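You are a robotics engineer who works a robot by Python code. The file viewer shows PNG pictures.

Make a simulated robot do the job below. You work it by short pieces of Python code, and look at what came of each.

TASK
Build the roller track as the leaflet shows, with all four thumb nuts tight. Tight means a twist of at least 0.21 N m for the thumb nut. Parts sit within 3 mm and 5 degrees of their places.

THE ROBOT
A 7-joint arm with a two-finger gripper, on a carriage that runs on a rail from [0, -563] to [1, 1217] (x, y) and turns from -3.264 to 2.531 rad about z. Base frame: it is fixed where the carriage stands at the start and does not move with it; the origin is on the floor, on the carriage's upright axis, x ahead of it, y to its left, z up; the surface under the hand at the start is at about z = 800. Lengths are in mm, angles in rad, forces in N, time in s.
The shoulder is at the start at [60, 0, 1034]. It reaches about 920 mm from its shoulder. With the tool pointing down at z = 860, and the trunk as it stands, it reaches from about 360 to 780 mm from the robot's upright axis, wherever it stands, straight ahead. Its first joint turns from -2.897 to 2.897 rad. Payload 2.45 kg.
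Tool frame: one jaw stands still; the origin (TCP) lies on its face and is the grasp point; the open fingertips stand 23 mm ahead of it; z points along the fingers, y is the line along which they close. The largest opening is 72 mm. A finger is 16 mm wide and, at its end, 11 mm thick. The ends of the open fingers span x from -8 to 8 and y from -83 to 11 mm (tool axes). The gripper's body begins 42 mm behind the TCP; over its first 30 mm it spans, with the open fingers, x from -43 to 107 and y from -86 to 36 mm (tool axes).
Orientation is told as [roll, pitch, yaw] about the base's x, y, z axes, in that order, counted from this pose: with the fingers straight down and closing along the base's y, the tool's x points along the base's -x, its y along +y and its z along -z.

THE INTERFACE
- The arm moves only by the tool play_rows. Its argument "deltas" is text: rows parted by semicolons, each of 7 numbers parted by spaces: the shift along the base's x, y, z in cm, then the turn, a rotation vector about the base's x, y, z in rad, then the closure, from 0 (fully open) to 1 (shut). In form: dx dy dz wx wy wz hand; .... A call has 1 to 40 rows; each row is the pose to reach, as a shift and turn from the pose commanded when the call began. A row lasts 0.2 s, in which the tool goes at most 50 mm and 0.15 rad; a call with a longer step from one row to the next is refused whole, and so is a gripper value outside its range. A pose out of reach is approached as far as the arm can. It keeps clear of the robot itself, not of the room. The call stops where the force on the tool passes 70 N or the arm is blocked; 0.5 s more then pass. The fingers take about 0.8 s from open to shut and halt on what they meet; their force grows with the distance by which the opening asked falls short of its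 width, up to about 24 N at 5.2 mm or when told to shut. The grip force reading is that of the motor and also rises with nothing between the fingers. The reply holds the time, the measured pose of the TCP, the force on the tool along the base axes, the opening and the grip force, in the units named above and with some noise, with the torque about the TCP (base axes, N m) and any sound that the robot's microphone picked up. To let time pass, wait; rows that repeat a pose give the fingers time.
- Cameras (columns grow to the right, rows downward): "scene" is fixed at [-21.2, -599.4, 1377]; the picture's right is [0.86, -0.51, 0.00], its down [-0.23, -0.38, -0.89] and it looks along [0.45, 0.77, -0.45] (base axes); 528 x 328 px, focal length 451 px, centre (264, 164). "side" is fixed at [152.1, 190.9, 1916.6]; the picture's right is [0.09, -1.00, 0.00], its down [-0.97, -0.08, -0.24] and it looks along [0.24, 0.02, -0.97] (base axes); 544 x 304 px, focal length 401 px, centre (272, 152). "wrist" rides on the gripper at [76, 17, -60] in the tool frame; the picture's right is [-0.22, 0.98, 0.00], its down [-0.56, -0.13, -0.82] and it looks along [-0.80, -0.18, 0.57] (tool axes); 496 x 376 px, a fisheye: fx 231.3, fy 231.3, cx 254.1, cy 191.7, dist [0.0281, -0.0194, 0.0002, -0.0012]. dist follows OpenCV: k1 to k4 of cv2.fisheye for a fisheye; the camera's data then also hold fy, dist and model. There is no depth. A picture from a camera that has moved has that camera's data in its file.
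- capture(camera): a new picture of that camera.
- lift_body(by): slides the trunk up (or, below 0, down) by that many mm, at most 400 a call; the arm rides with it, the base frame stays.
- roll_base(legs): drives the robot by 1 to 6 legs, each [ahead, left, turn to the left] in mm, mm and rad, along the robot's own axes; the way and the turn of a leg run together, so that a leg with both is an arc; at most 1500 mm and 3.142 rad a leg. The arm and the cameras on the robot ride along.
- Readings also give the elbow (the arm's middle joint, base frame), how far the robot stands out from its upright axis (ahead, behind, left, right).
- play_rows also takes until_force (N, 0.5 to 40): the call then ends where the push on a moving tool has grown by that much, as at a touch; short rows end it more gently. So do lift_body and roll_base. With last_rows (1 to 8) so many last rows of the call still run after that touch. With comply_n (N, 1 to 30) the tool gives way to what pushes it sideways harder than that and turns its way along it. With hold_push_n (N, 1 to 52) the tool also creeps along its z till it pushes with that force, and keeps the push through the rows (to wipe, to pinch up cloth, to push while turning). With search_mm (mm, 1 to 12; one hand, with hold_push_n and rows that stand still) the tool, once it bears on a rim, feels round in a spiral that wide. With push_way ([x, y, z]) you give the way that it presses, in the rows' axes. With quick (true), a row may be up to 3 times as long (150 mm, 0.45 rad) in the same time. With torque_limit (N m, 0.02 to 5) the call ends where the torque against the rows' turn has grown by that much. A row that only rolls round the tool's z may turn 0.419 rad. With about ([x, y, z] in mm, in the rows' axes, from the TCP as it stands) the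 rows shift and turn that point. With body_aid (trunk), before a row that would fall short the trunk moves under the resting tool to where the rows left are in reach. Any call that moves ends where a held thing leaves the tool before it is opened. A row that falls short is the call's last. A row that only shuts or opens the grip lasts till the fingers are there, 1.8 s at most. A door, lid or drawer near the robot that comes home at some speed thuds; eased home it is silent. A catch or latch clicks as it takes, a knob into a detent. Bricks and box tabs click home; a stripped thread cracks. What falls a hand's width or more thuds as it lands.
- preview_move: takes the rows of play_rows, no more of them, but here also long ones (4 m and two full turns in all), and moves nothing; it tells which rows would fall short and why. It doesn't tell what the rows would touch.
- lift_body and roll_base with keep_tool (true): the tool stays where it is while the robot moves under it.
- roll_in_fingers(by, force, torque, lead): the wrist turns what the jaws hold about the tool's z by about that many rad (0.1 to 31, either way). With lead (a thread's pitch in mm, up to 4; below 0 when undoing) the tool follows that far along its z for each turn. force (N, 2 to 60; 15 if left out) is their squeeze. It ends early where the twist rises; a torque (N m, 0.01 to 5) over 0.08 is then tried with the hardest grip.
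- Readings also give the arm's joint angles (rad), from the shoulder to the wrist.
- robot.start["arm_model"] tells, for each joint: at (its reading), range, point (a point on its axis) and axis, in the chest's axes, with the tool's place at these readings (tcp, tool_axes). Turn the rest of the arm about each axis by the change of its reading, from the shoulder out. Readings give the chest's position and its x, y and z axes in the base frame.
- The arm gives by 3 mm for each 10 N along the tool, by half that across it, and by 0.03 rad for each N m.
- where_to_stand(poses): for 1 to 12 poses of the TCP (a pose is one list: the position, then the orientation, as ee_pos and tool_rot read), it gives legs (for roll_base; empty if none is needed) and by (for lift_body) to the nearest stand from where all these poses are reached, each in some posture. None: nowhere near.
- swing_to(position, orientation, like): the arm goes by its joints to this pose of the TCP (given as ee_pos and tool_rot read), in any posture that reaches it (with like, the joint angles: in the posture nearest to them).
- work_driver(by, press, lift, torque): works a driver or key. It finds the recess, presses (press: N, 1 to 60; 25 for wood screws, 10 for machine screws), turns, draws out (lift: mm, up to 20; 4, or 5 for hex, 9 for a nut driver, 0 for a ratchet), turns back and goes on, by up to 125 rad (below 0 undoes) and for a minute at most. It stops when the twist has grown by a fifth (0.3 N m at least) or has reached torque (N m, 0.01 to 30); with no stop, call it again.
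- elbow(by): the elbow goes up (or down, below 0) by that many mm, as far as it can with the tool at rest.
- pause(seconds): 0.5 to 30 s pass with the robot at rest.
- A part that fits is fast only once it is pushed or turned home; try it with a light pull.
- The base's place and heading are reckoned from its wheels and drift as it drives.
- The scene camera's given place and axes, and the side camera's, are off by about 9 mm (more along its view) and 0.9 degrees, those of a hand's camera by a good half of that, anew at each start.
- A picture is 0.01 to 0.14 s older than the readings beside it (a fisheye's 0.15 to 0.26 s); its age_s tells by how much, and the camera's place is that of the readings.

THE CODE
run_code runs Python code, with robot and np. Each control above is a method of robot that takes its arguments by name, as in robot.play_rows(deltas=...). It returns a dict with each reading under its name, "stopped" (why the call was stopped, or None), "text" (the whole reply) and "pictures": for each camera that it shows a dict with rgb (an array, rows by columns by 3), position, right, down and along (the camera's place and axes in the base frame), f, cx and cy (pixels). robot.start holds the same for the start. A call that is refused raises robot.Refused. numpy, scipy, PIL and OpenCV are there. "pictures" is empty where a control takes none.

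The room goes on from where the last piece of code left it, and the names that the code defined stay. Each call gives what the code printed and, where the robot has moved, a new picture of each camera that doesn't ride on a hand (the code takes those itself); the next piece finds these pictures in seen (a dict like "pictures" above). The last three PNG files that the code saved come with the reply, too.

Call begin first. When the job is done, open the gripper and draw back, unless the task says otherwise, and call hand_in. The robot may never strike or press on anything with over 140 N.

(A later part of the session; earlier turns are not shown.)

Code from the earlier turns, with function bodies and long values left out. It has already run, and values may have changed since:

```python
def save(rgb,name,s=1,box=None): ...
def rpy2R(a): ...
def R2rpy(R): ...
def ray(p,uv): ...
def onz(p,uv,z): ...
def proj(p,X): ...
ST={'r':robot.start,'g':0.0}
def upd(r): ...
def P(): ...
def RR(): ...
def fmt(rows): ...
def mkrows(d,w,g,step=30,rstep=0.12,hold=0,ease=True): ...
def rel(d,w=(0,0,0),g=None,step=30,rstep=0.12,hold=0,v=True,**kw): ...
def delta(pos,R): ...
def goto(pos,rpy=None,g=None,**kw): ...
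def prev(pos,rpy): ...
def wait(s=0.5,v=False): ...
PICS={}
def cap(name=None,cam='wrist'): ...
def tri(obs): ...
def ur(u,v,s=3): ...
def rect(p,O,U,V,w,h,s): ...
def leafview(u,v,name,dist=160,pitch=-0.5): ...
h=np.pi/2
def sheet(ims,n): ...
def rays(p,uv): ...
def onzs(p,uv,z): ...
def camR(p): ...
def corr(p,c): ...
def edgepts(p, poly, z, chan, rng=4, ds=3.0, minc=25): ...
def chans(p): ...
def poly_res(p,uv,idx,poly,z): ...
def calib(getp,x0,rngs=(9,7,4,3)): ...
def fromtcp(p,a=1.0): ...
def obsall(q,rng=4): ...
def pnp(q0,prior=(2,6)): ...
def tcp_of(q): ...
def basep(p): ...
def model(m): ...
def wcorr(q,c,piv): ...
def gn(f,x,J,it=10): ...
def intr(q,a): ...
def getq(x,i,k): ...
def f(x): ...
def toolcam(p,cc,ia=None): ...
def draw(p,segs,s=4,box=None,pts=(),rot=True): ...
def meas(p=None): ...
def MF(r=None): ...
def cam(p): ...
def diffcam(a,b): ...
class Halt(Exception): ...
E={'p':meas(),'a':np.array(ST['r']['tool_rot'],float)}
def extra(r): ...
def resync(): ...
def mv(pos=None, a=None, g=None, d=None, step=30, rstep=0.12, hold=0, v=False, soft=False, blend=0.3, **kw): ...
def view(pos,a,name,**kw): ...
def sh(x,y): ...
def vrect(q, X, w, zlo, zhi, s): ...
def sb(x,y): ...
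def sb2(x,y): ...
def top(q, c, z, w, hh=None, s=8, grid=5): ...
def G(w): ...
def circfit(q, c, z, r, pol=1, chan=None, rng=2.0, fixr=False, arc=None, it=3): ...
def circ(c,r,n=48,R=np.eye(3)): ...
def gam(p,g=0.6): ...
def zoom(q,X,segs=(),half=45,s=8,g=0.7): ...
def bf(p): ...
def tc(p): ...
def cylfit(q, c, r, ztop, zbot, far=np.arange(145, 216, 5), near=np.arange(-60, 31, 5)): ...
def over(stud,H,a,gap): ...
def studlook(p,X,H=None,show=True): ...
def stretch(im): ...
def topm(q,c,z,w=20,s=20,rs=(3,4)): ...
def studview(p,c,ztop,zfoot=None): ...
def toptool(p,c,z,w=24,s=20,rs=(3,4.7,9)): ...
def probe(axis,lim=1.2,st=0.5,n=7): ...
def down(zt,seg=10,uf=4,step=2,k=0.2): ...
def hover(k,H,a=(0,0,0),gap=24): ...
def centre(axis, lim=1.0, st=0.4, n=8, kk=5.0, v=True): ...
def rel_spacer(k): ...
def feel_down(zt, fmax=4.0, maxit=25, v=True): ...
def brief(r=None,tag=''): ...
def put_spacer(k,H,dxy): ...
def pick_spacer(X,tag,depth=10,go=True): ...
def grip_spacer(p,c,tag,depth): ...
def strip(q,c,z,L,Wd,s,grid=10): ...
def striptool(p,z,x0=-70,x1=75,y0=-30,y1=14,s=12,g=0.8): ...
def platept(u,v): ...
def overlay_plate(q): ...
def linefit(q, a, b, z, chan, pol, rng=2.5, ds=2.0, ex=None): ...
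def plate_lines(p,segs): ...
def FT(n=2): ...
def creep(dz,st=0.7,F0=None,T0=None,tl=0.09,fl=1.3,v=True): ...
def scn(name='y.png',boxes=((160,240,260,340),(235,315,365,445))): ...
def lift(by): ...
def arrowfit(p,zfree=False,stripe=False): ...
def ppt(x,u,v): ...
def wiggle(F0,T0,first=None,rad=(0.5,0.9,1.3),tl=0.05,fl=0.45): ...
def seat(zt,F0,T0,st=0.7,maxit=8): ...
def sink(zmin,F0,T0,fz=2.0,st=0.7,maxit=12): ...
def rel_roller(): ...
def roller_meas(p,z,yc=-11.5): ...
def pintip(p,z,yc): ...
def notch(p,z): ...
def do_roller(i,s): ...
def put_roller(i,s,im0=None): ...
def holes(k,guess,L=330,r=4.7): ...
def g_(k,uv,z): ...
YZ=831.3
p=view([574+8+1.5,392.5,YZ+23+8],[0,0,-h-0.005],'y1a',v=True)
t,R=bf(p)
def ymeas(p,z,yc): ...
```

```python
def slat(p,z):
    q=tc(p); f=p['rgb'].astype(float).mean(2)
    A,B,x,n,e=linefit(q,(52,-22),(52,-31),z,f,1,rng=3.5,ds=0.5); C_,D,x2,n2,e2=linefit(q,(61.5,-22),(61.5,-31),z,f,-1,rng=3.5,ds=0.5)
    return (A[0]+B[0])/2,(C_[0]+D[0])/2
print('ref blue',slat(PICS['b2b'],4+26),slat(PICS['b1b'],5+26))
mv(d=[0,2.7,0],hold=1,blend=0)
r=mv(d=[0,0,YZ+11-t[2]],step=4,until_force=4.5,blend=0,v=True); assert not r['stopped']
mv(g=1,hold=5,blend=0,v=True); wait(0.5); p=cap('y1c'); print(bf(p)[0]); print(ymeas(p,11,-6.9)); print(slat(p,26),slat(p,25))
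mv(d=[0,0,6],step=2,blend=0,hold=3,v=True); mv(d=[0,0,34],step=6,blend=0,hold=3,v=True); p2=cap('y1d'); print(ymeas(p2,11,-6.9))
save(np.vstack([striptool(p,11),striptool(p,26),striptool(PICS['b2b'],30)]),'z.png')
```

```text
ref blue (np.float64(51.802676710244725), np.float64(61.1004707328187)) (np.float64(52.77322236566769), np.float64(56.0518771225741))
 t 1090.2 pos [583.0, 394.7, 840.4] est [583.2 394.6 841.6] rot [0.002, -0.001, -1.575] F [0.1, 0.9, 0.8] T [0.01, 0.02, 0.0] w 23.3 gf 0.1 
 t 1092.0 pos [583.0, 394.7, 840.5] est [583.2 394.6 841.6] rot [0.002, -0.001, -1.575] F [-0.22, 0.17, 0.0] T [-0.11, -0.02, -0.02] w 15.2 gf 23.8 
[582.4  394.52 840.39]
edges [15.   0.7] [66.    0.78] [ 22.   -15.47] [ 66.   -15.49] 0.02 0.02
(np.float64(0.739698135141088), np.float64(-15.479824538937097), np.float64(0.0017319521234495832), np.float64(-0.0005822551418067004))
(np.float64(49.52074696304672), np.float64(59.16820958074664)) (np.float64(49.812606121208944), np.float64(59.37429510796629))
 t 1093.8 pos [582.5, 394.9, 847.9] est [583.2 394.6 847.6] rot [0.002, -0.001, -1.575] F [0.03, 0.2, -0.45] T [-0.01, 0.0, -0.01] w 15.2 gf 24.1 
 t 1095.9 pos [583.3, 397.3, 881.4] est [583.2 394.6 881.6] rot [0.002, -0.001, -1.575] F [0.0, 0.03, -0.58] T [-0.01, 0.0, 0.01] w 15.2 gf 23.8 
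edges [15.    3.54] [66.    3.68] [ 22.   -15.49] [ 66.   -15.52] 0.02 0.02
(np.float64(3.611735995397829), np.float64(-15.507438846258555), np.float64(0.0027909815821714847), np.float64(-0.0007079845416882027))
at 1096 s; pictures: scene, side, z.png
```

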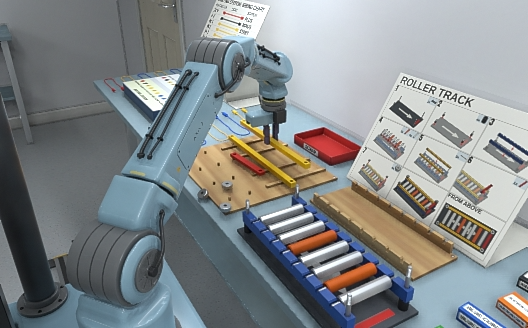

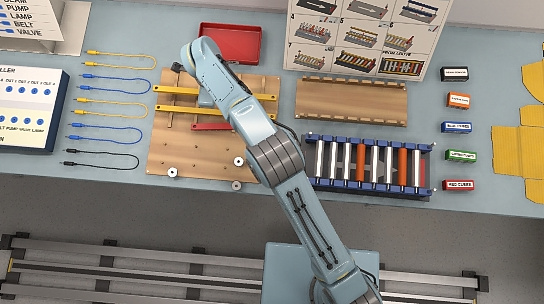

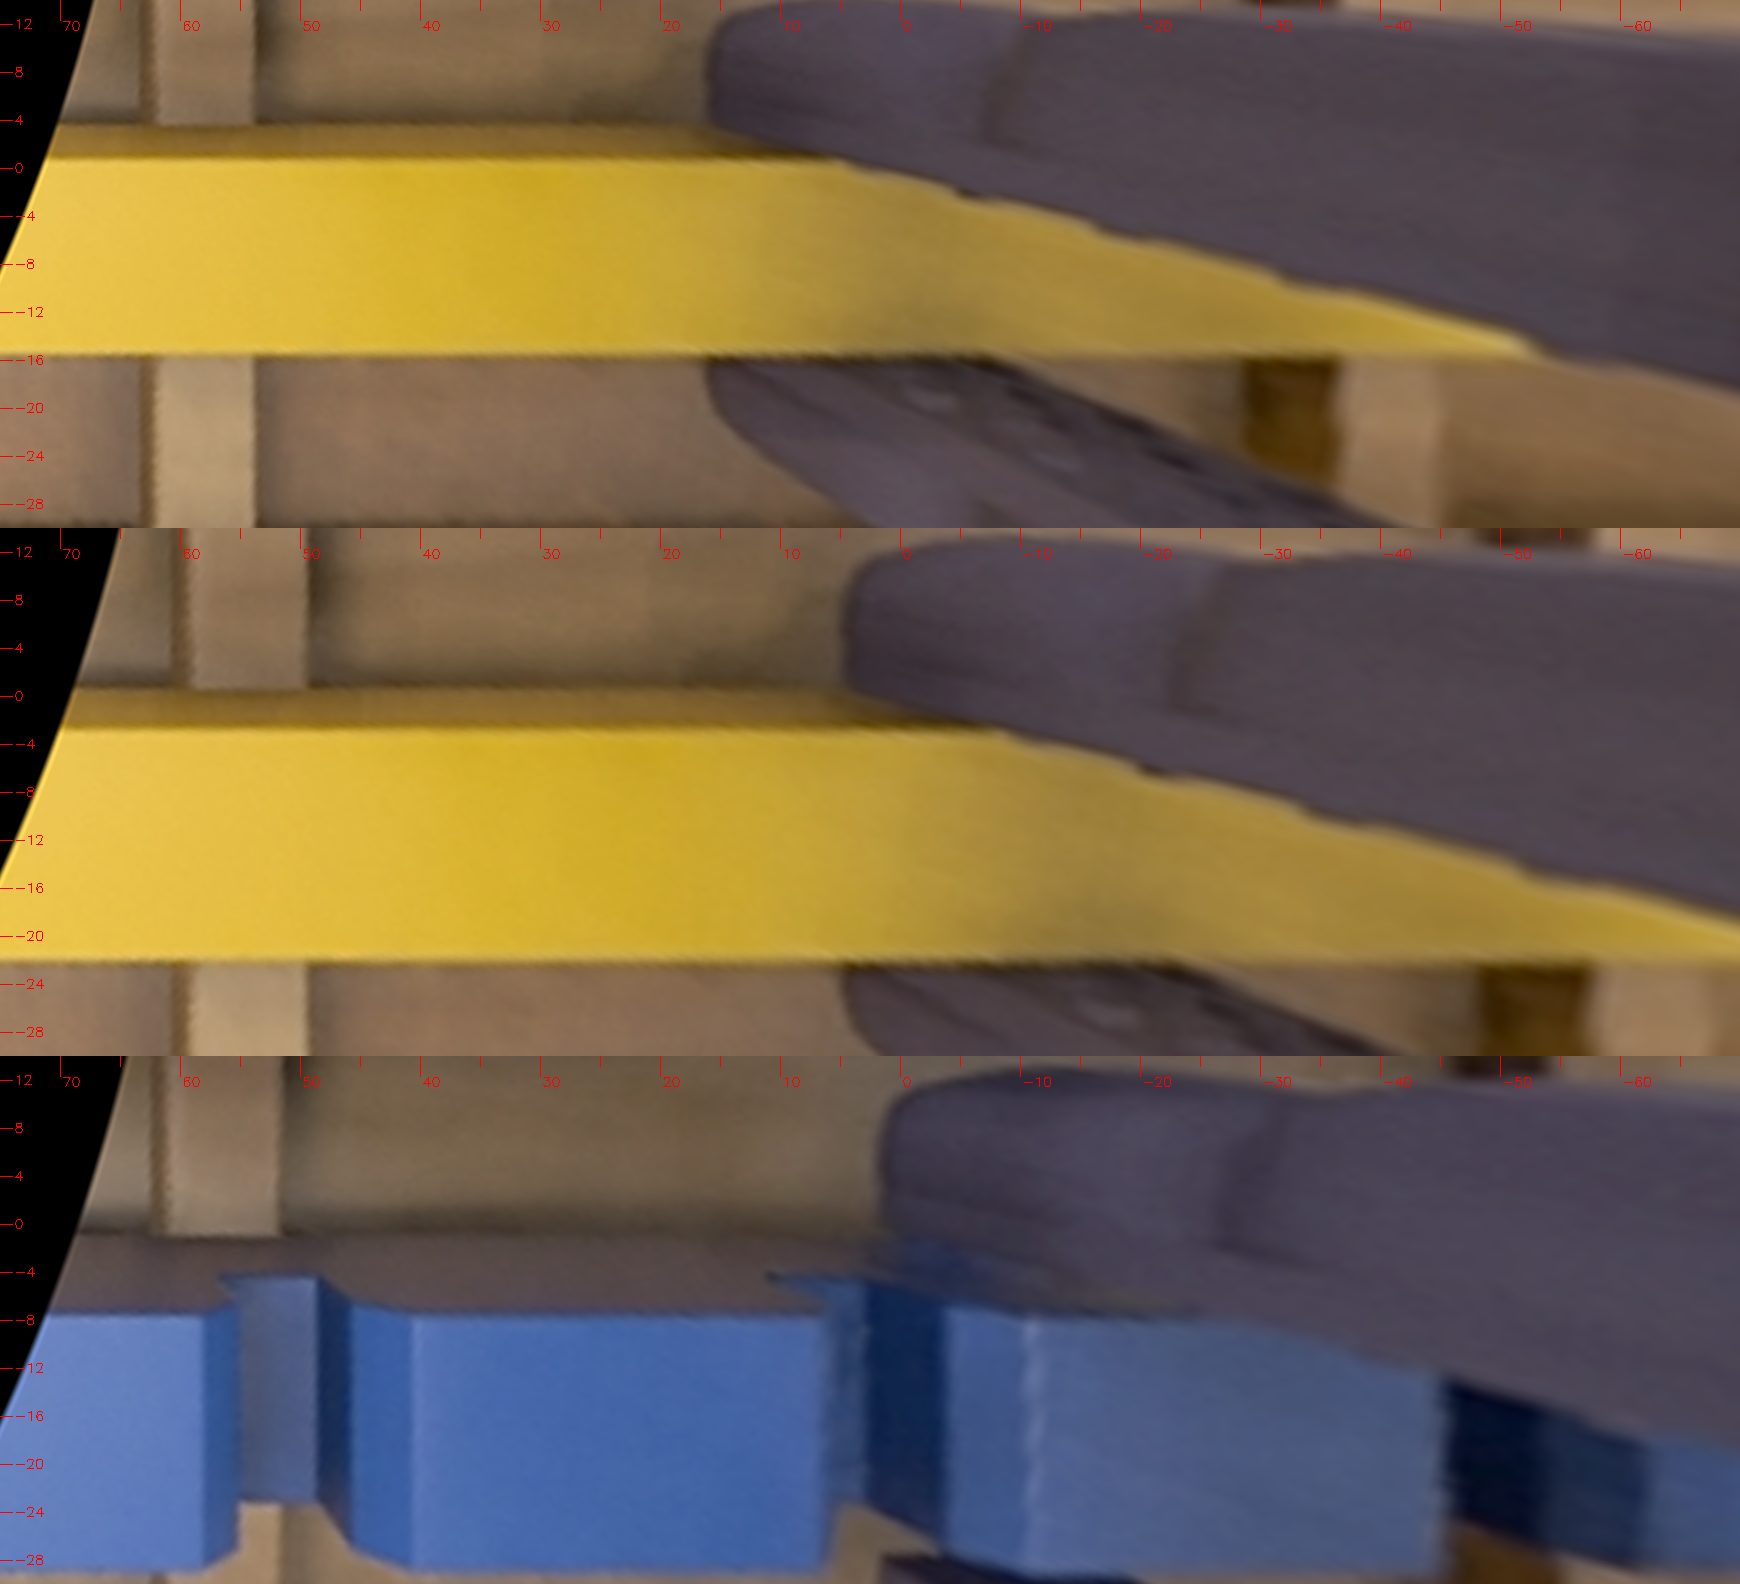

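```python
mv(pos=[None,None,965],step=20); mv([479,200,965],step=25)
c=platept(62,0)
p=view([c[0]+6.9+0.5,c[1]+1.8,936],[0.002,0,-h-0.015],'y1h',step=25,v=True); t,R=bf(p); print(t,R2rpy(R)*1000)
for xx in (-165,165): print(t+R@np.array([-1.8+xx,-6.9+xx*0.001,23.7]),platept(62,xx))
save(striptool(p,t[2]-858.5,-100,75,-150,20,s=8),'z.png'); scn()
```

```text
t 1102.7 pos [479.7, -45.4, 935.8] est [479.7 -45.4 935.9] rot [0.001, -0.001, -1.582] F [-0.1, 0.9, -2.0] T [-0.01, 0.0, 0.0] w 15.2 gf 23.9 
[478.12 -45.45 935.52] [    1.44    -0.98 -1582.05]
[ 469.21 -212.18  911.97] [ 469.52 -212.12]
[473.26 117.79 911.65] [475.   117.83]
at 1103 s; pictures: scene, side, z.png, y.png
```

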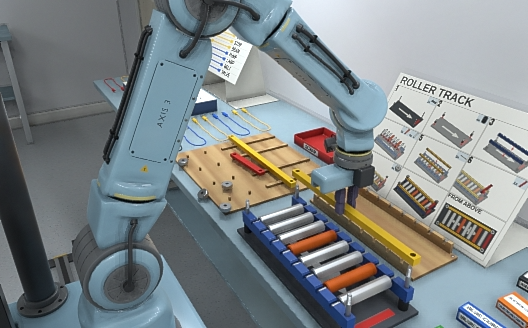

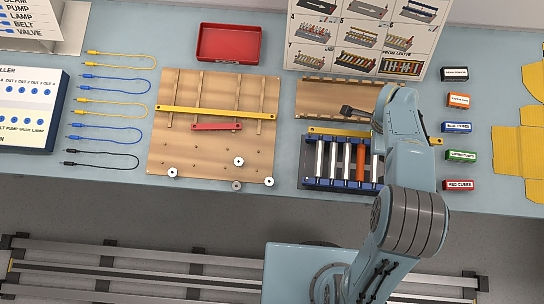

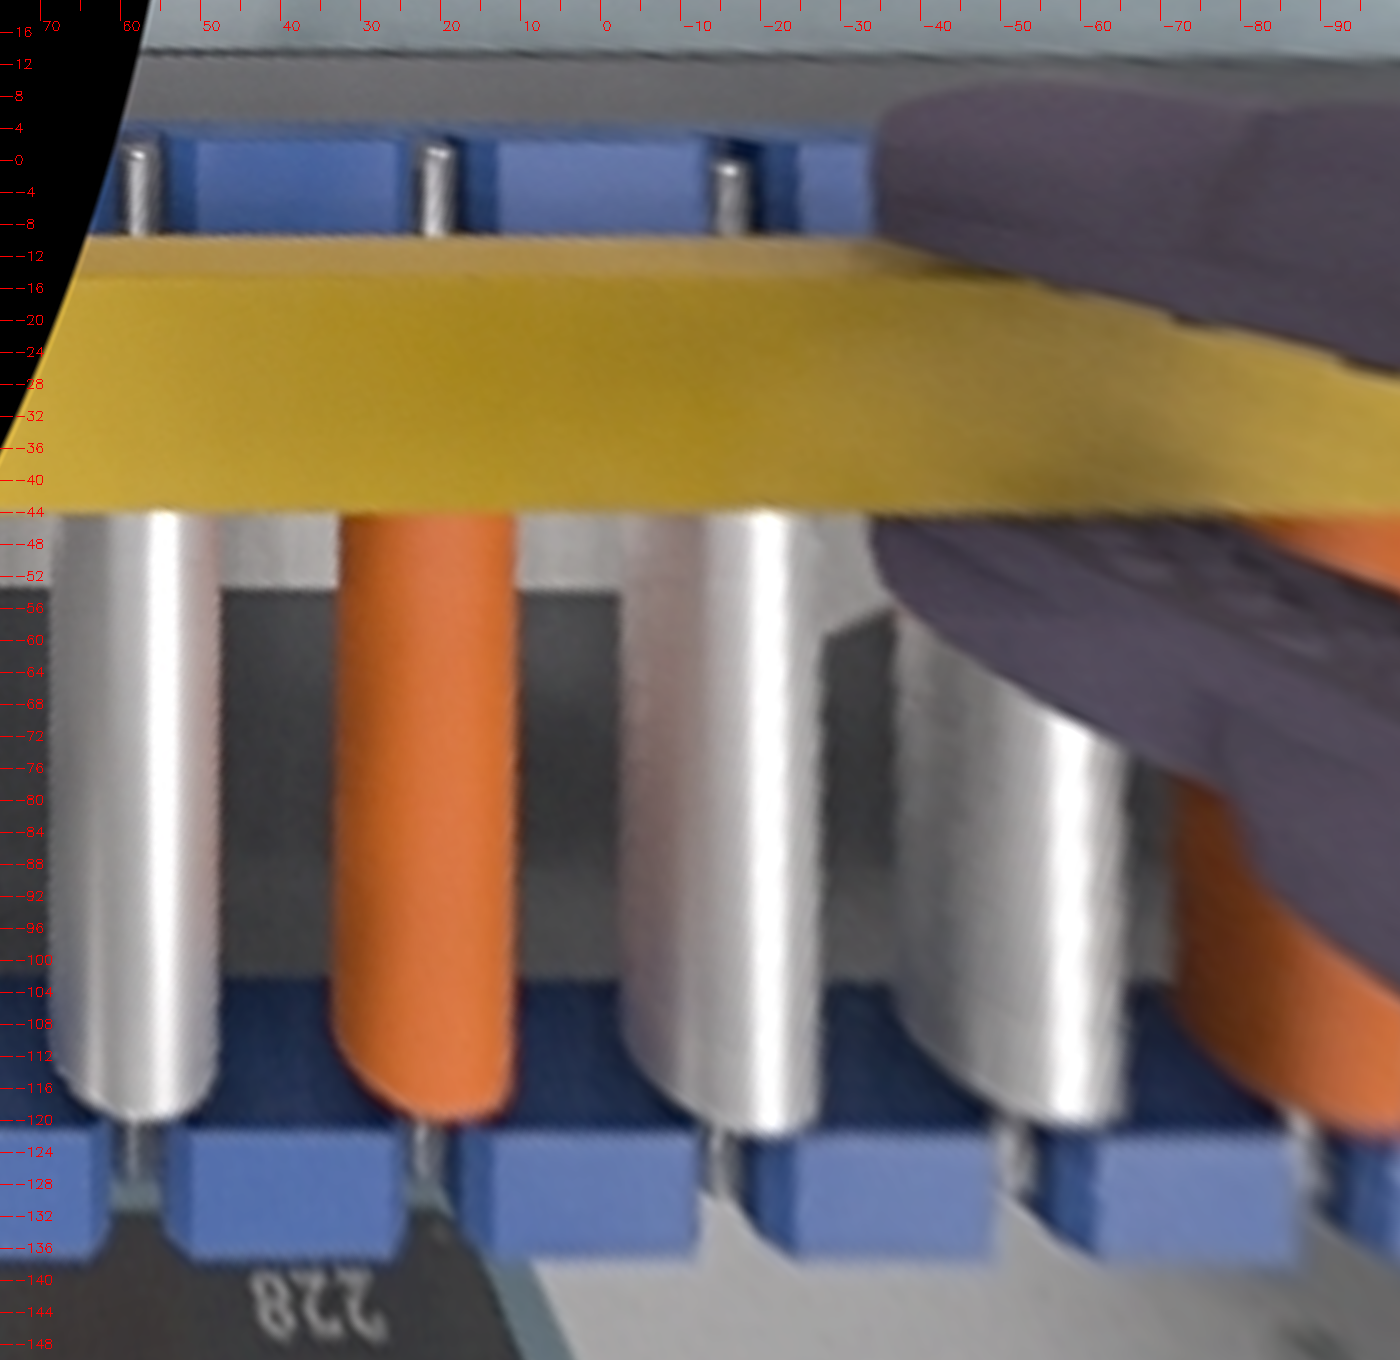

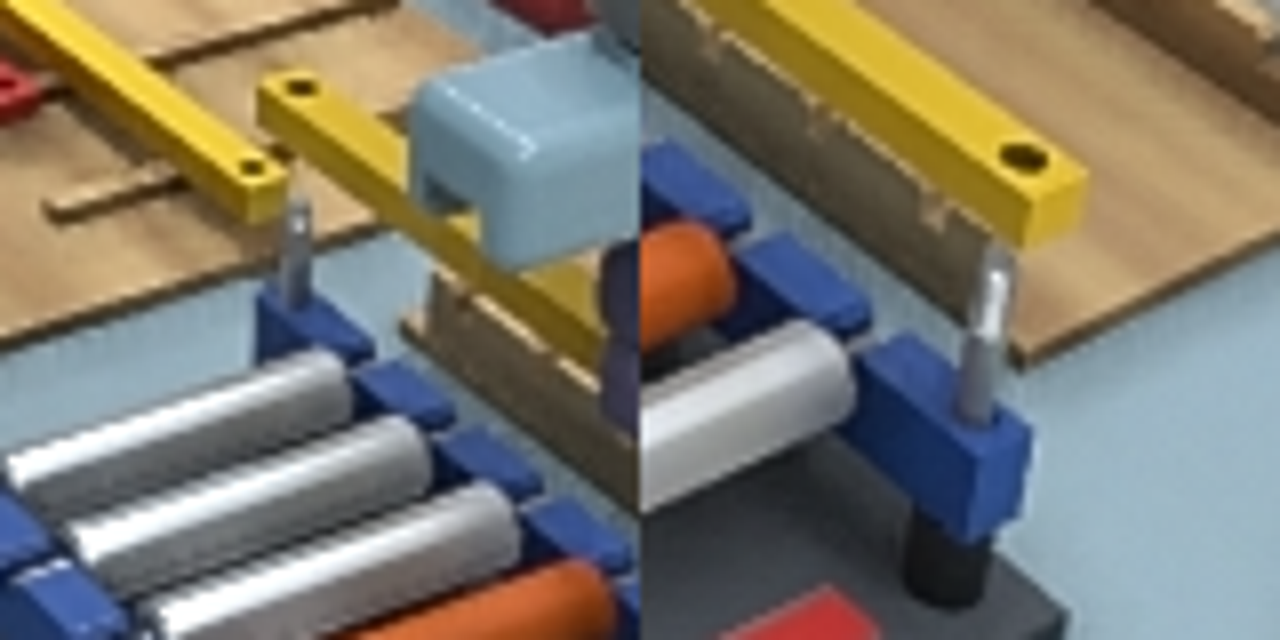

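```python
def railmeas(p,z,ycs):
    # blue rails in the tool frame: tooth edges along x, side edges along y
    q=tc(p); f=p['rgb'].astype(float); br=f[...,0]+f[...,1]; out=[]
    for yc,y0,y1 in ycs:
        xs=[]
        for x0,pol in ((50.6,-1),(12.6,-1),(25.4,1),(-12.6,1)):
            A,B,x,n,e=linefit(q,(x0,y1),(x0,y0),z,br,pol,rng=2.0,ds=0.5); xs.append((A[0]+B[0])/2)
        print('  teeth at y',yc,np.round(xs,2),'centre %.2f'%np.mean(np.array(xs)-[50.6,12.6,25.4,-12.6]))
mv(d=[0.9,0.9,0],a=E['a']+[0,0,-0.004],blend=0,hold=1); mv(d=[0,0,-9],step=4,blend=0,hold=2,v=True); wait(0.5); p=cap('y1i'); t,R=bf(p); print(t)
railmeas(p,t[2]-858,[(-6,-5,0),(-130,-136,-124)])
save(striptool(p,t[2]-858,-100,75,-150,20,s=8),'z.png')
```

```text
t 1104.8 pos [480.2, -44.7, 927.2] est [480.6 -44.5 926.9] rot [0.001, 0.001, -1.591] F [-0.08, 0.14, -0.61] T [0.01, 0.02, -0.04] w 15.2 gf 23.6 
[479.49 -44.97 926.15]
  teeth at y -6 [ 49.37  11.51  24.4  -13.75] centre -1.11
  teeth at y -130 [ 48.81  11.01  23.89 -12.86] centre -1.29
at 1105 s; pictures: scene, side, z.png
```

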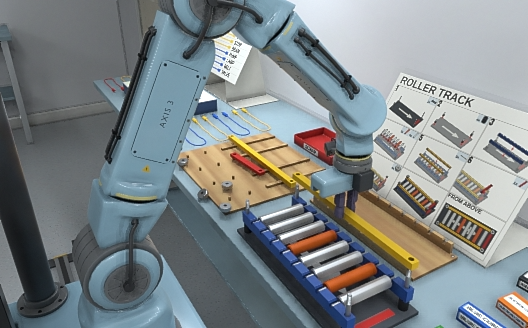

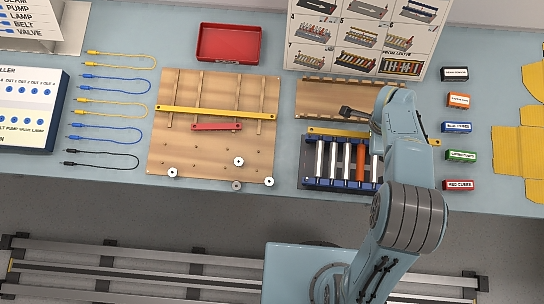

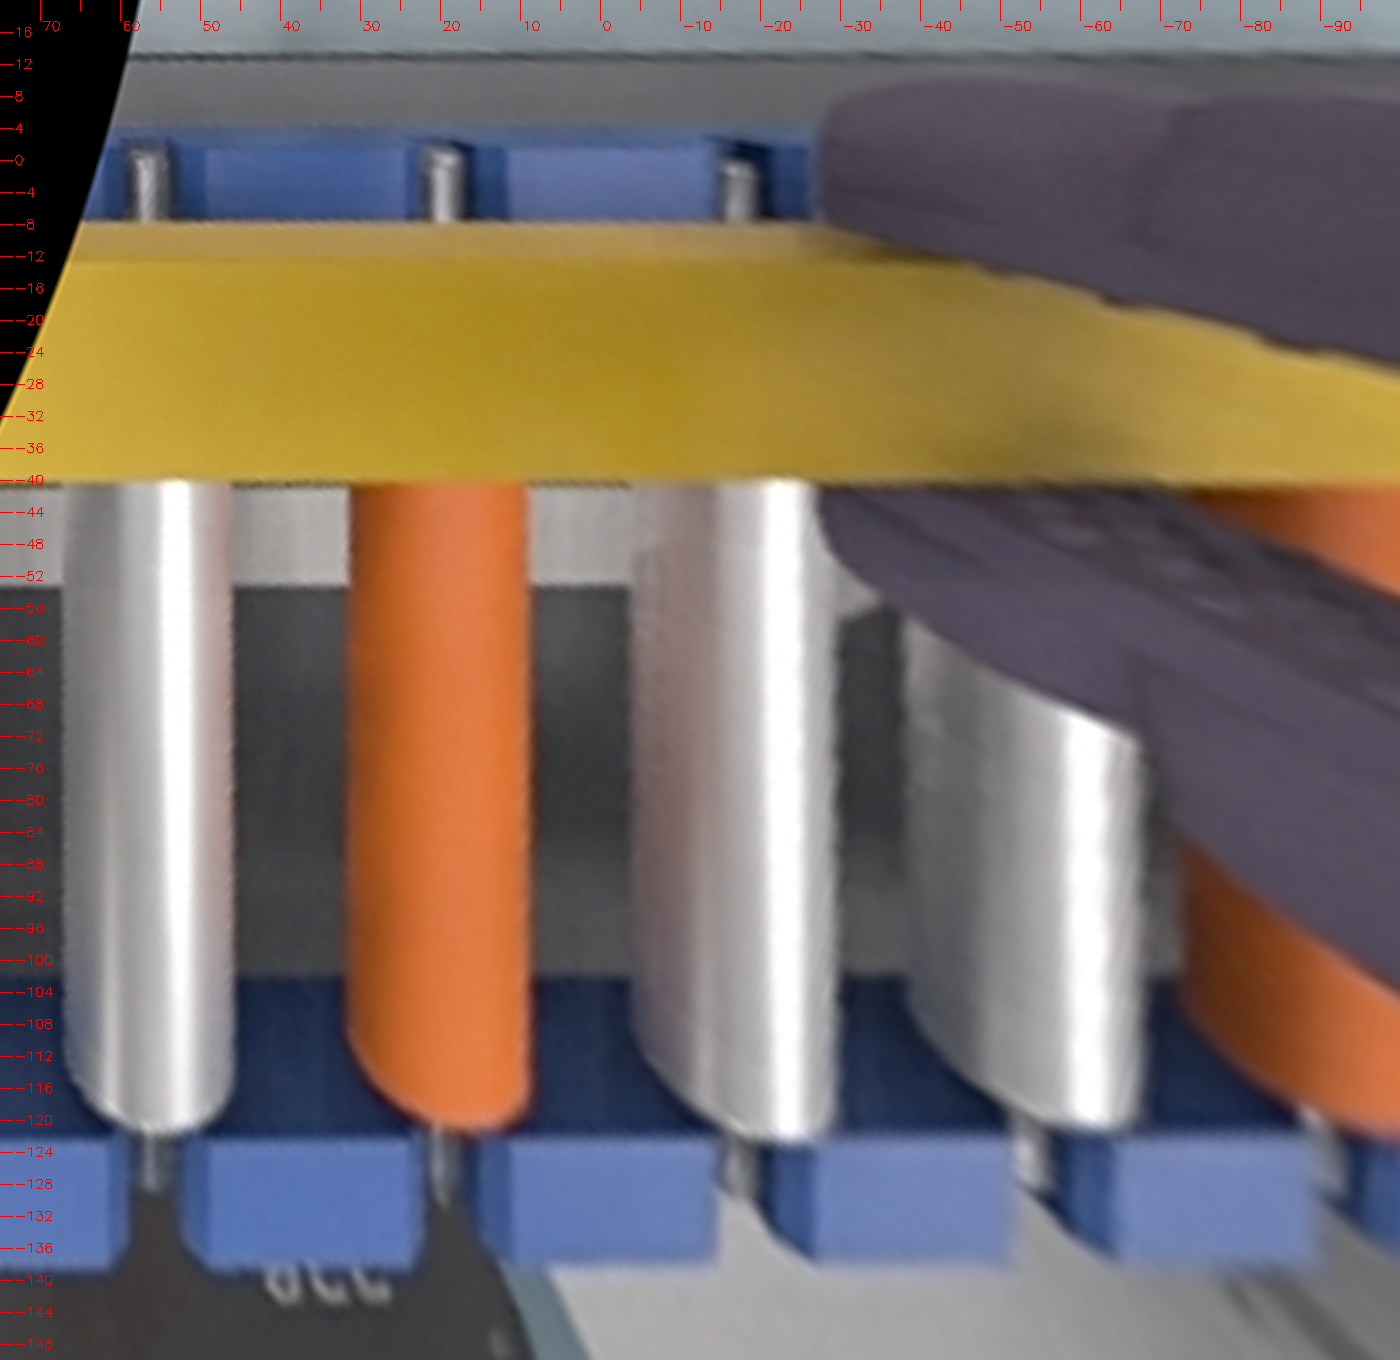

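```python
mv(d=[0.5,0.4,0],blend=0,hold=1); F0,T0=FT(6); print(F0,T0,P())
res=creep(-22,F0=F0,T0=T0,tl=0.07); print(res,E['p'],P()); scn()
```

```text
[ 0.02 -0.05 -0.69] [ 0.01 -0.02  0.  ] [480.3 -44.8 927.3]
   z 923.4 [-0.21 -0.12  0.06] [-0.02  0.02  0.  ]
   z 911.5 [-0.52  0.1   0.62] [0.09 0.02 0.07]
(False, array([-0.52,  0.1 ,  0.62]), array([0.09, 0.02, 0.07])) [481.07 -44.06 911.54] [481.6 -44.7 912.6]
at 1132 s; pictures: scene, side, y.png
```

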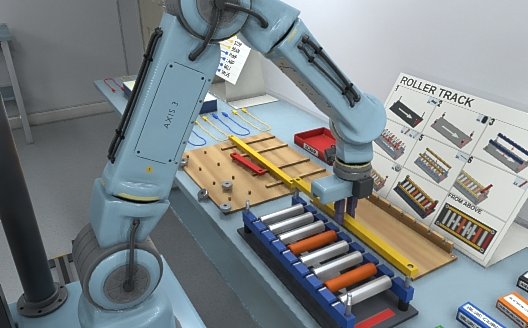

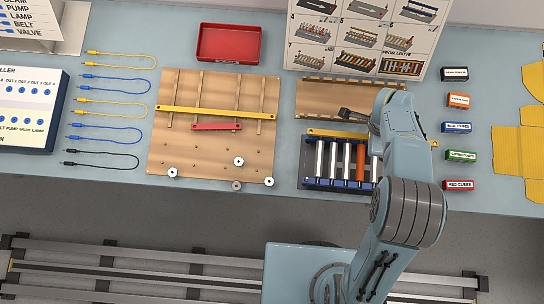

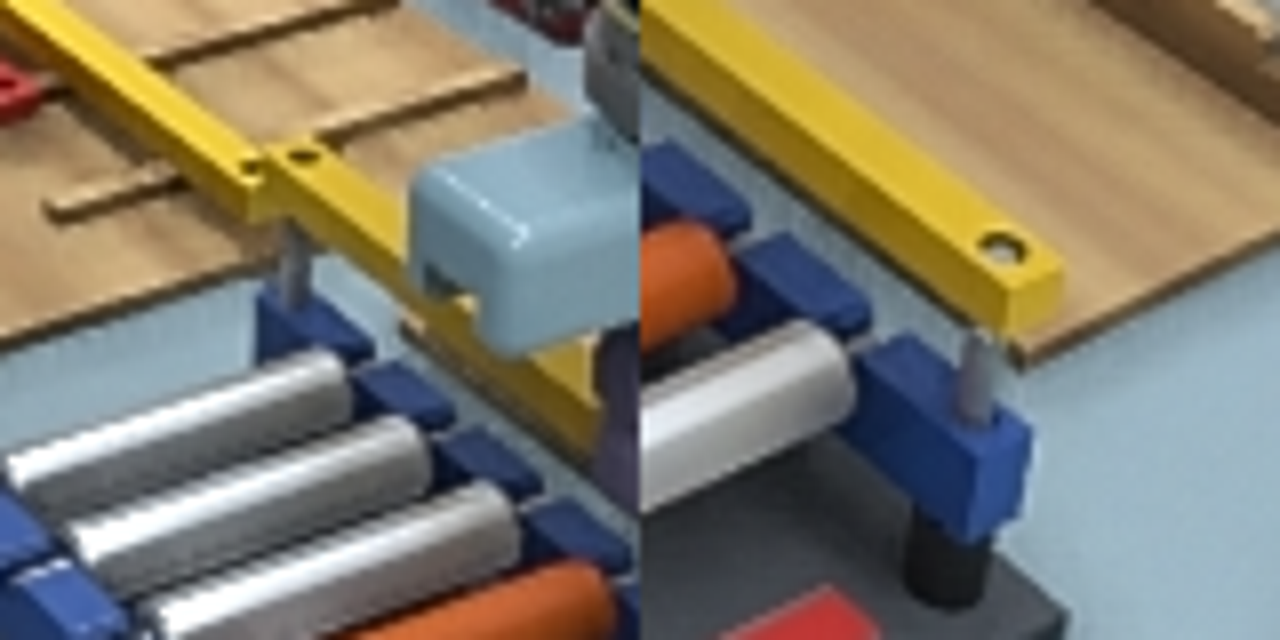

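```python
mv(d=[-0.55,0,0],a=E['a']+[0,0,0.0025],blend=0,hold=3); F,T=FT(3); print(F-F0,T-T0,ST['r']['tool_rot'])
res=creep(-6,F0=F0,T0=T0,tl=0.08); print(res,E['p'],P(),ST['r']['tool_rot']); scn()
```

```text
[ 0.1  -0.08 -0.08] [-0.03 -0.   -0.01] [0.001, 0.0, -1.59]
   z 905.9 [0.05 0.37 0.42] [-0.11  0.02 -0.02]
(False, array([0.05, 0.37, 0.42]), array([-0.11,  0.02, -0.02])) [480.52 -44.06 905.94] [479.6 -44.2 905.8] [0.002, -0.001, -1.589]
at 1143 s; pictures: scene, side, y.png
```

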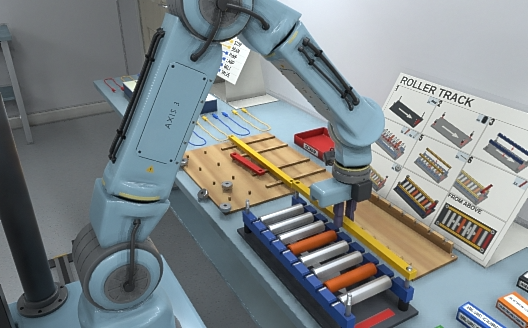

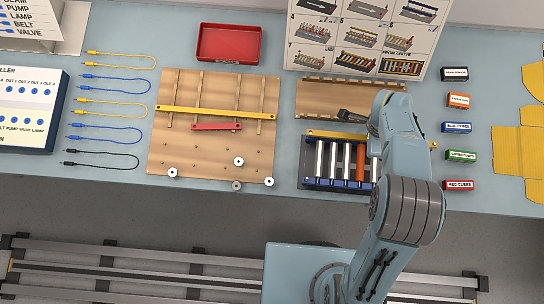

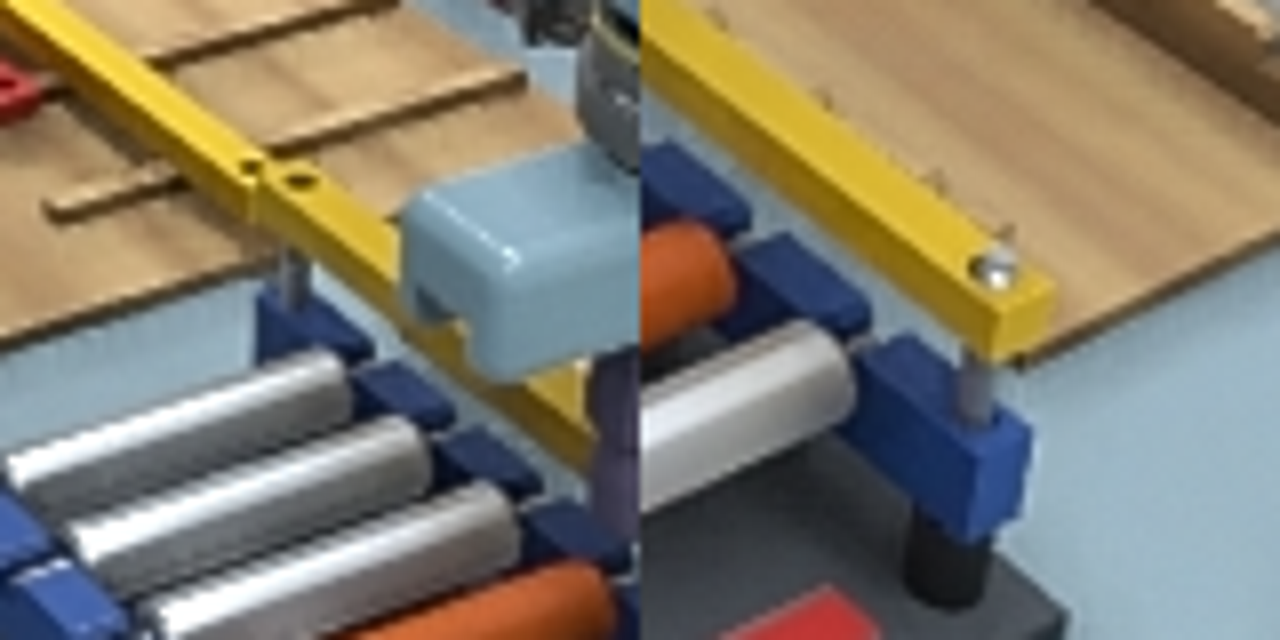

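```python
print(wiggle(F0,T0,[0.7,0.7],fl=0.3))
ok=seat(886,F0,T0); print(ok,E['p'],P(),ST['r']['tool_rot'])
if ok:
    res=creep(-7,st=0.5,F0=F0,T0=T0,fl=2.0,tl=0.15); print(res,E['p'],P())
scn()
```

```text
wig [0.4 0.4 0. ] [-1.06 -2.22  0.44] [-0.13  0.01 -0.03]
   wig [-0.1  0.5  0. ] [-0.1  -0.32  0.03] [-0.05  0.01  0.01]
   wig [-0.5  0.1  0. ] [-0.13  0.08  0.1 ] [-0.04  0.    0.03]
True
   z 904.5 [0.34 0.13 0.95] [-0.18  0.02  0.01]
   wig [0.5 0.2 0. ] [ 0.19 -0.09  0.95] [-0.15  0.02  0.01]
   wig [0.1 0.5 0. ] [ 0.13 -0.05  0.91] [-0.13  0.04  0.03]
   wig [-0.4  0.3  0. ] [0.02 0.11 1.02] [-0.14  0.03  0.04]
   wig [-0.5 -0.2  0. ] [0.54 0.47 0.44] [-0.11  0.    0.07]
   wig [-0.1 -0.5  0. ] [0.44 0.06 1.01] [-0.14  0.02  0.09]
   wig [ 0.4 -0.3  0. ] [ 0.1  -0.03 -0.08] [-0.02  0.01 -0.01]
   z 903.8 [-0.23  0.16 -0.21] [0.   0.01 0.01]
   z 900.3 [0.56 0.15 0.03] [-0.01 -0.02  0.06]
True [480.43 -44.25 886.34] [479.6 -44.1 886.4] [0.002, 0.001, -1.591]
   z 880.3 [-0.03 -0.    3.54] [ 0.    0.05 -0.  ]
(False, array([-0.03, -0.  ,  3.54]), array([ 0.  ,  0.05, -0.  ])) [480.43 -44.25 880.34] [480.6 -44.  881.4]
at 1203 s; pictures: scene, side, y.png
```

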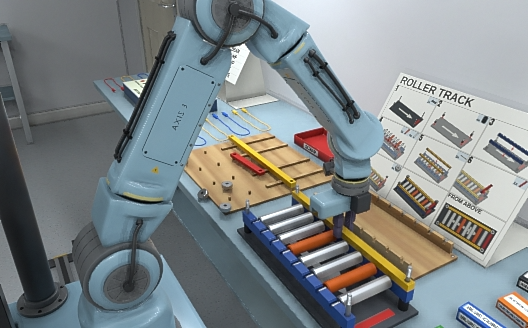

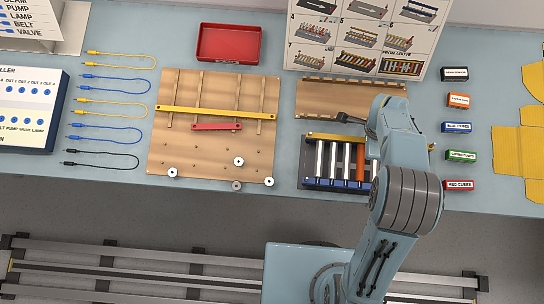

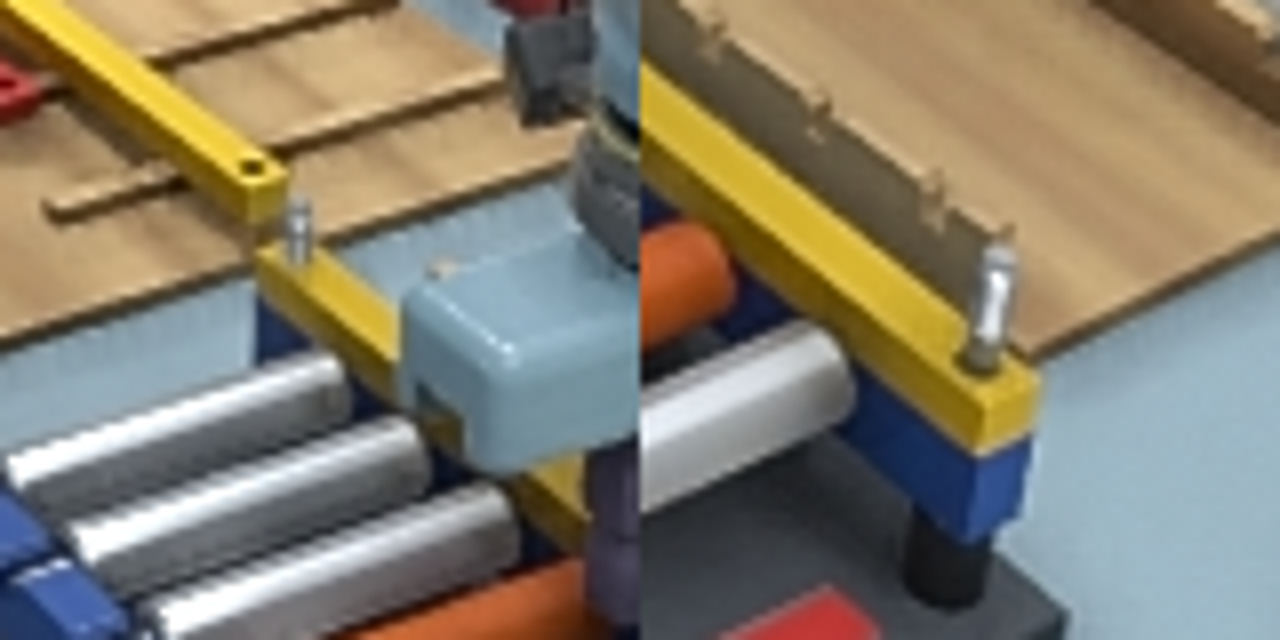

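```python
mv(d=[0,0,0.8],blend=0); mv(g=G(22),hold=3,blend=0,v=True); mv(d=[2.5,0,0],hold=1,blend=0,v=True); mv(d=[0,0,20],step=6); mv(pos=[None,None,960])
mv([520,300,950],[0,0,-h-0.005],g=G(23)); mv([543,392.5,915])
p=view([534+8+1.0,393,YZ+23+8],[0,0,-h-0.005],'y2a',v=True); t,R=bf(p); print(t)
m=ymeas(p,t[2]-YZ,-9); print(m); print(slat(p,t[2]-817.3))
save(np.vstack([striptool(p,t[2]-YZ),striptool(p,t[2]-817.3)]),'z.png')
```

```text
t 1204.4 pos [480.9, -43.9, 881.8] est [480.4 -44.2 881.1] rot [0.002, 0.001, -1.591] F [0.57, 0.15, -0.22] T [0.03, 0.03, -0.01] w 21.9 gf 0.0 
 t 1204.9 pos [482.1, -43.2, 881.7] est [482.9 -44.2 881.1] rot [0.002, 0.001, -1.591] F [0.9, -0.3, 0.2] T [-0.02, 0.01, 0.05] w 21.9 gf 0.0 
 t 1212.5 pos [544.8, 392.7, 863.2] est [543.5 392.9 862.6] rot [0.003, -0.003, -1.574] F [-0.2, 0.2, 0.5] T [0.03, 0.01, 0.0] w 21.9 gf 0.1 
[543.92 392.34 862.33]
edges [15.   -2.97] [66.   -2.94] [ 22.   -19.03] [ 66.   -19.05] 0.02 0.01
(np.float64(-2.959710342805651), np.float64(-19.03925621786901), np.float64(0.0005962750585898018), np.float64(-0.0006031854973358215))
(np.float64(53.23531845896414), np.float64(62.60337606634853))
at 1213 s; pictures: scene, side, z.png
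```

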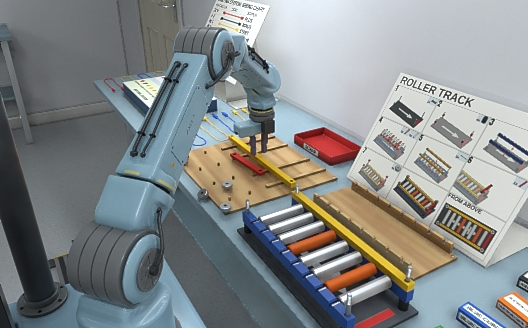

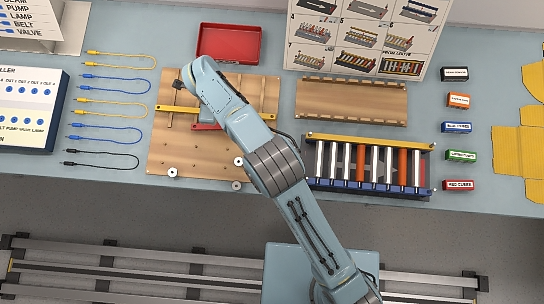

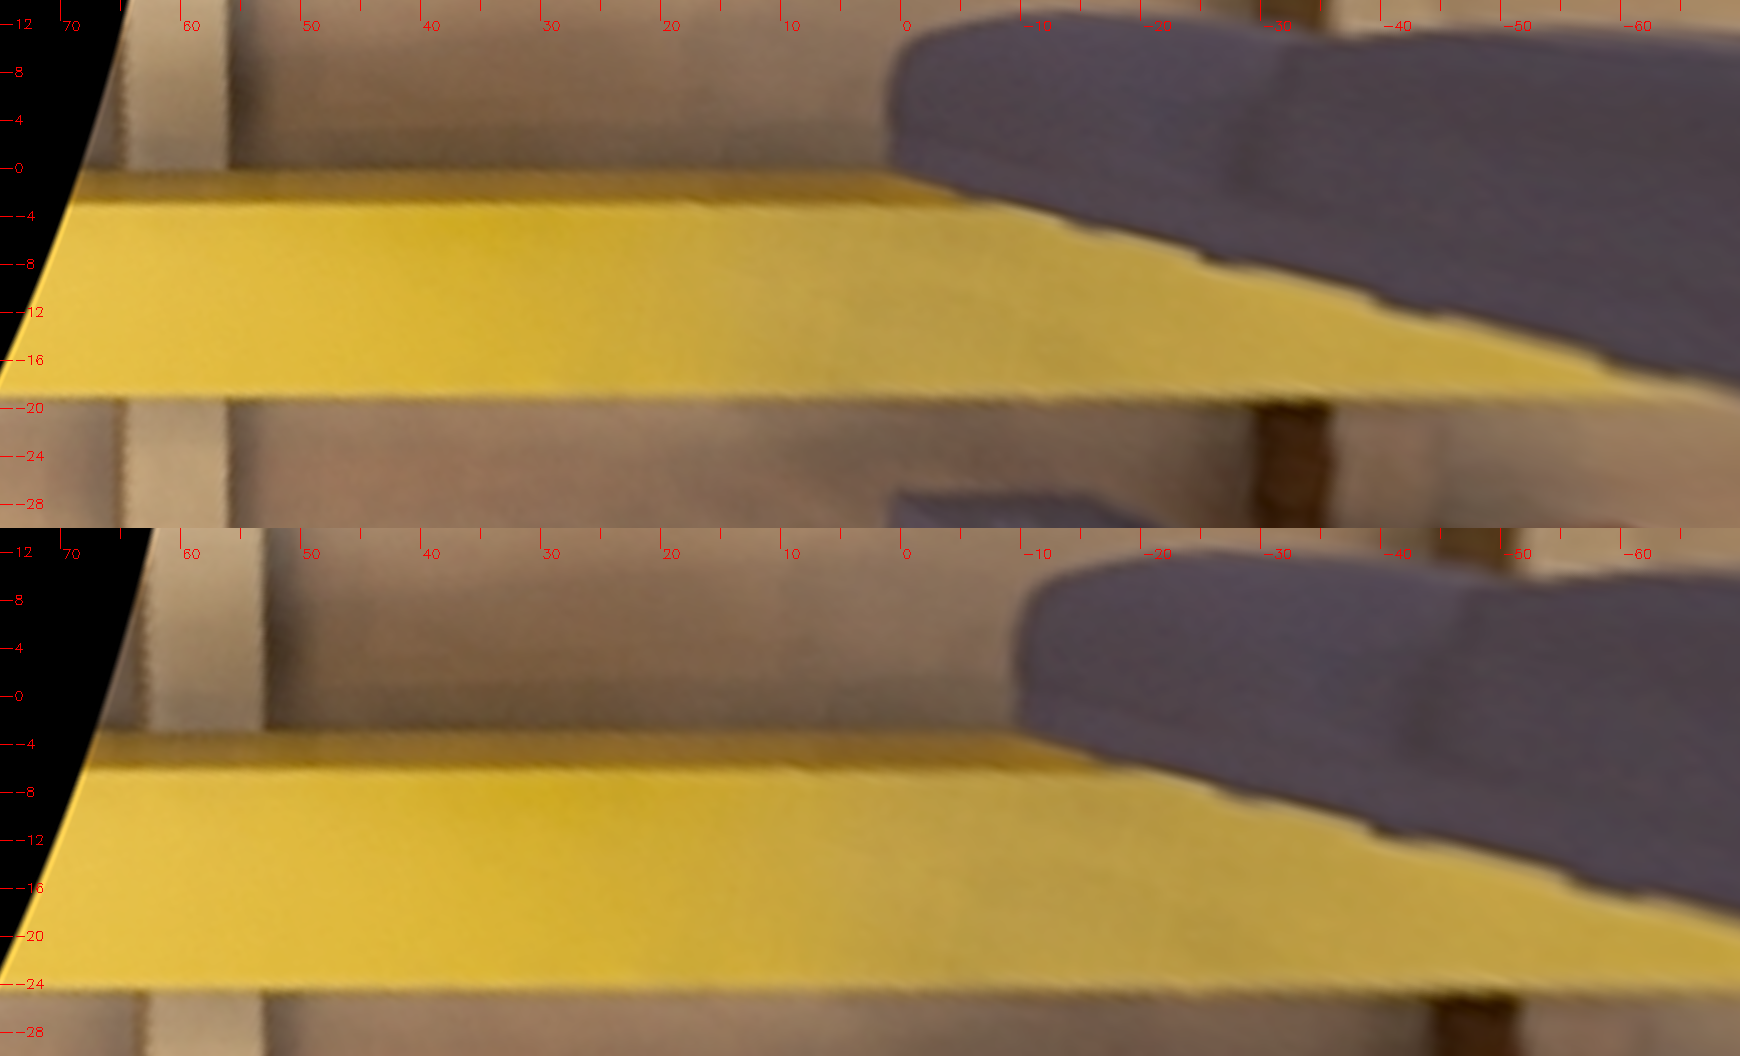

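```python
mv(d=[-2.5,0.8,0],hold=1,blend=0)
r=mv(d=[0,0,YZ+10.3-t[2]],step=4,until_force=4.5,blend=0,v=True); assert not r['stopped']
mv(g=1,hold=5,blend=0,v=True); wait(0.5); p=cap('y2c'); print(bf(p)[0]); m=ymeas(p,10,-6.9); print(m)
zt=80.3*(19.84+14.9)/(19.84-m[1])-70.3; print('top z',zt); sl=slat(p,zt+14); print(sl); YX=np.mean(sl)-56.9+0.3; print('centre',YX)
mv(d=[0,0,6],step=2,blend=0,hold=3,v=True); mv(d=[0,0,34],step=6,blend=0,hold=3,v=True); p2=cap('y2d'); print(ymeas(p2,10,-6.9))
save(np.vstack([striptool(p,zt),striptool(p,zt+14)]),'y.png')
mv(pos=[None,None,965],step=20); mv([430,200,965],step=25)
c=platept(-62,0)
mv([c[0]+6.9+0.5,c[1]-YX+0.8,950],[0.002,0,-h-0.016],step=25)
p=view([c[0]+6.9+0.5,c[1]-YX+0.8,930],[0.002,0,-h-0.016],'y2h',step=6,v=True); t,R=bf(p); print(t,R2rpy(R)*1000)
for xx in (-165,165): print(t+R@np.array([YX+xx,-6.9+xx*0.001,zt+14]),platept(-62,xx))
railmeas(p,t[2]-858,[(-6,-5,0),(118,112,124)])
save(striptool(p,t[2]-858,-100,75,-30,135,s=8),'z.png')
```

```text
t 1214.9 pos [541.3, 394.4, 853.8] est [540.2 393.4 853.5] rot [0.002, -0.004, -1.573] F [0.4, -0.4, 0.4] T [0.01, 0.0, -0.01] w 21.9 gf 0.1 TOUCH
Traceback (most recent call last):
  File "code88", line 3, in <module>
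    r=mv(d=[0,0,YZ+10.3-t[2]],step=4,until_force=4.5,blend=0,v=True); assert not r['stopped']
                                                                             ^^^^^^^^^^^^^^^^
AssertionError
at 1215 s; pictures: scene, side
```

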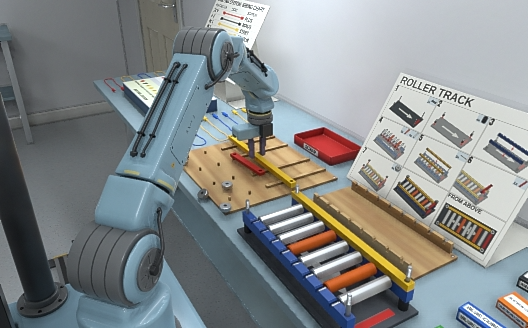

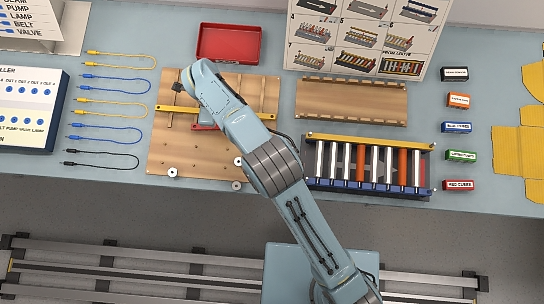

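```python
wait(0.5); p=cap('y2t'); t,R=bf(p); print(t,ymeas(p,23,-7))
mv(d=[0,0,3],blend=0,hold=1); wait(0.5); p2=cap('y2u'); t,R=bf(p2); print(t,ymeas(p2,t[2]-YZ,-7))
save(np.vstack([striptool(p,23),striptool(p2,t[2]-YZ)]),'z.png')
```

```text
edges [15.    0.73] [66.    0.84] [ 22.   -15.35] [ 66.   -15.37] 0.02 0.02
[540.24 393.39 853.53] (np.float64(0.7869866084104629), np.float64(-15.364106144922026), np.float64(0.002048587097394589), np.float64(-0.0004257751692011563))
edges [15.    0.01] [66.    0.09] [ 22.  -15.9] [ 66.   -15.91] 0.01 0.01
[541.15 393.98 856.29] (np.float64(0.05273032930578048), np.float64(-15.908053281817972), np.float64(0.0015526196101284494), np.float64(-0.0001774218688408131))
at 1216 s; pictures: scene, side, z.png
```

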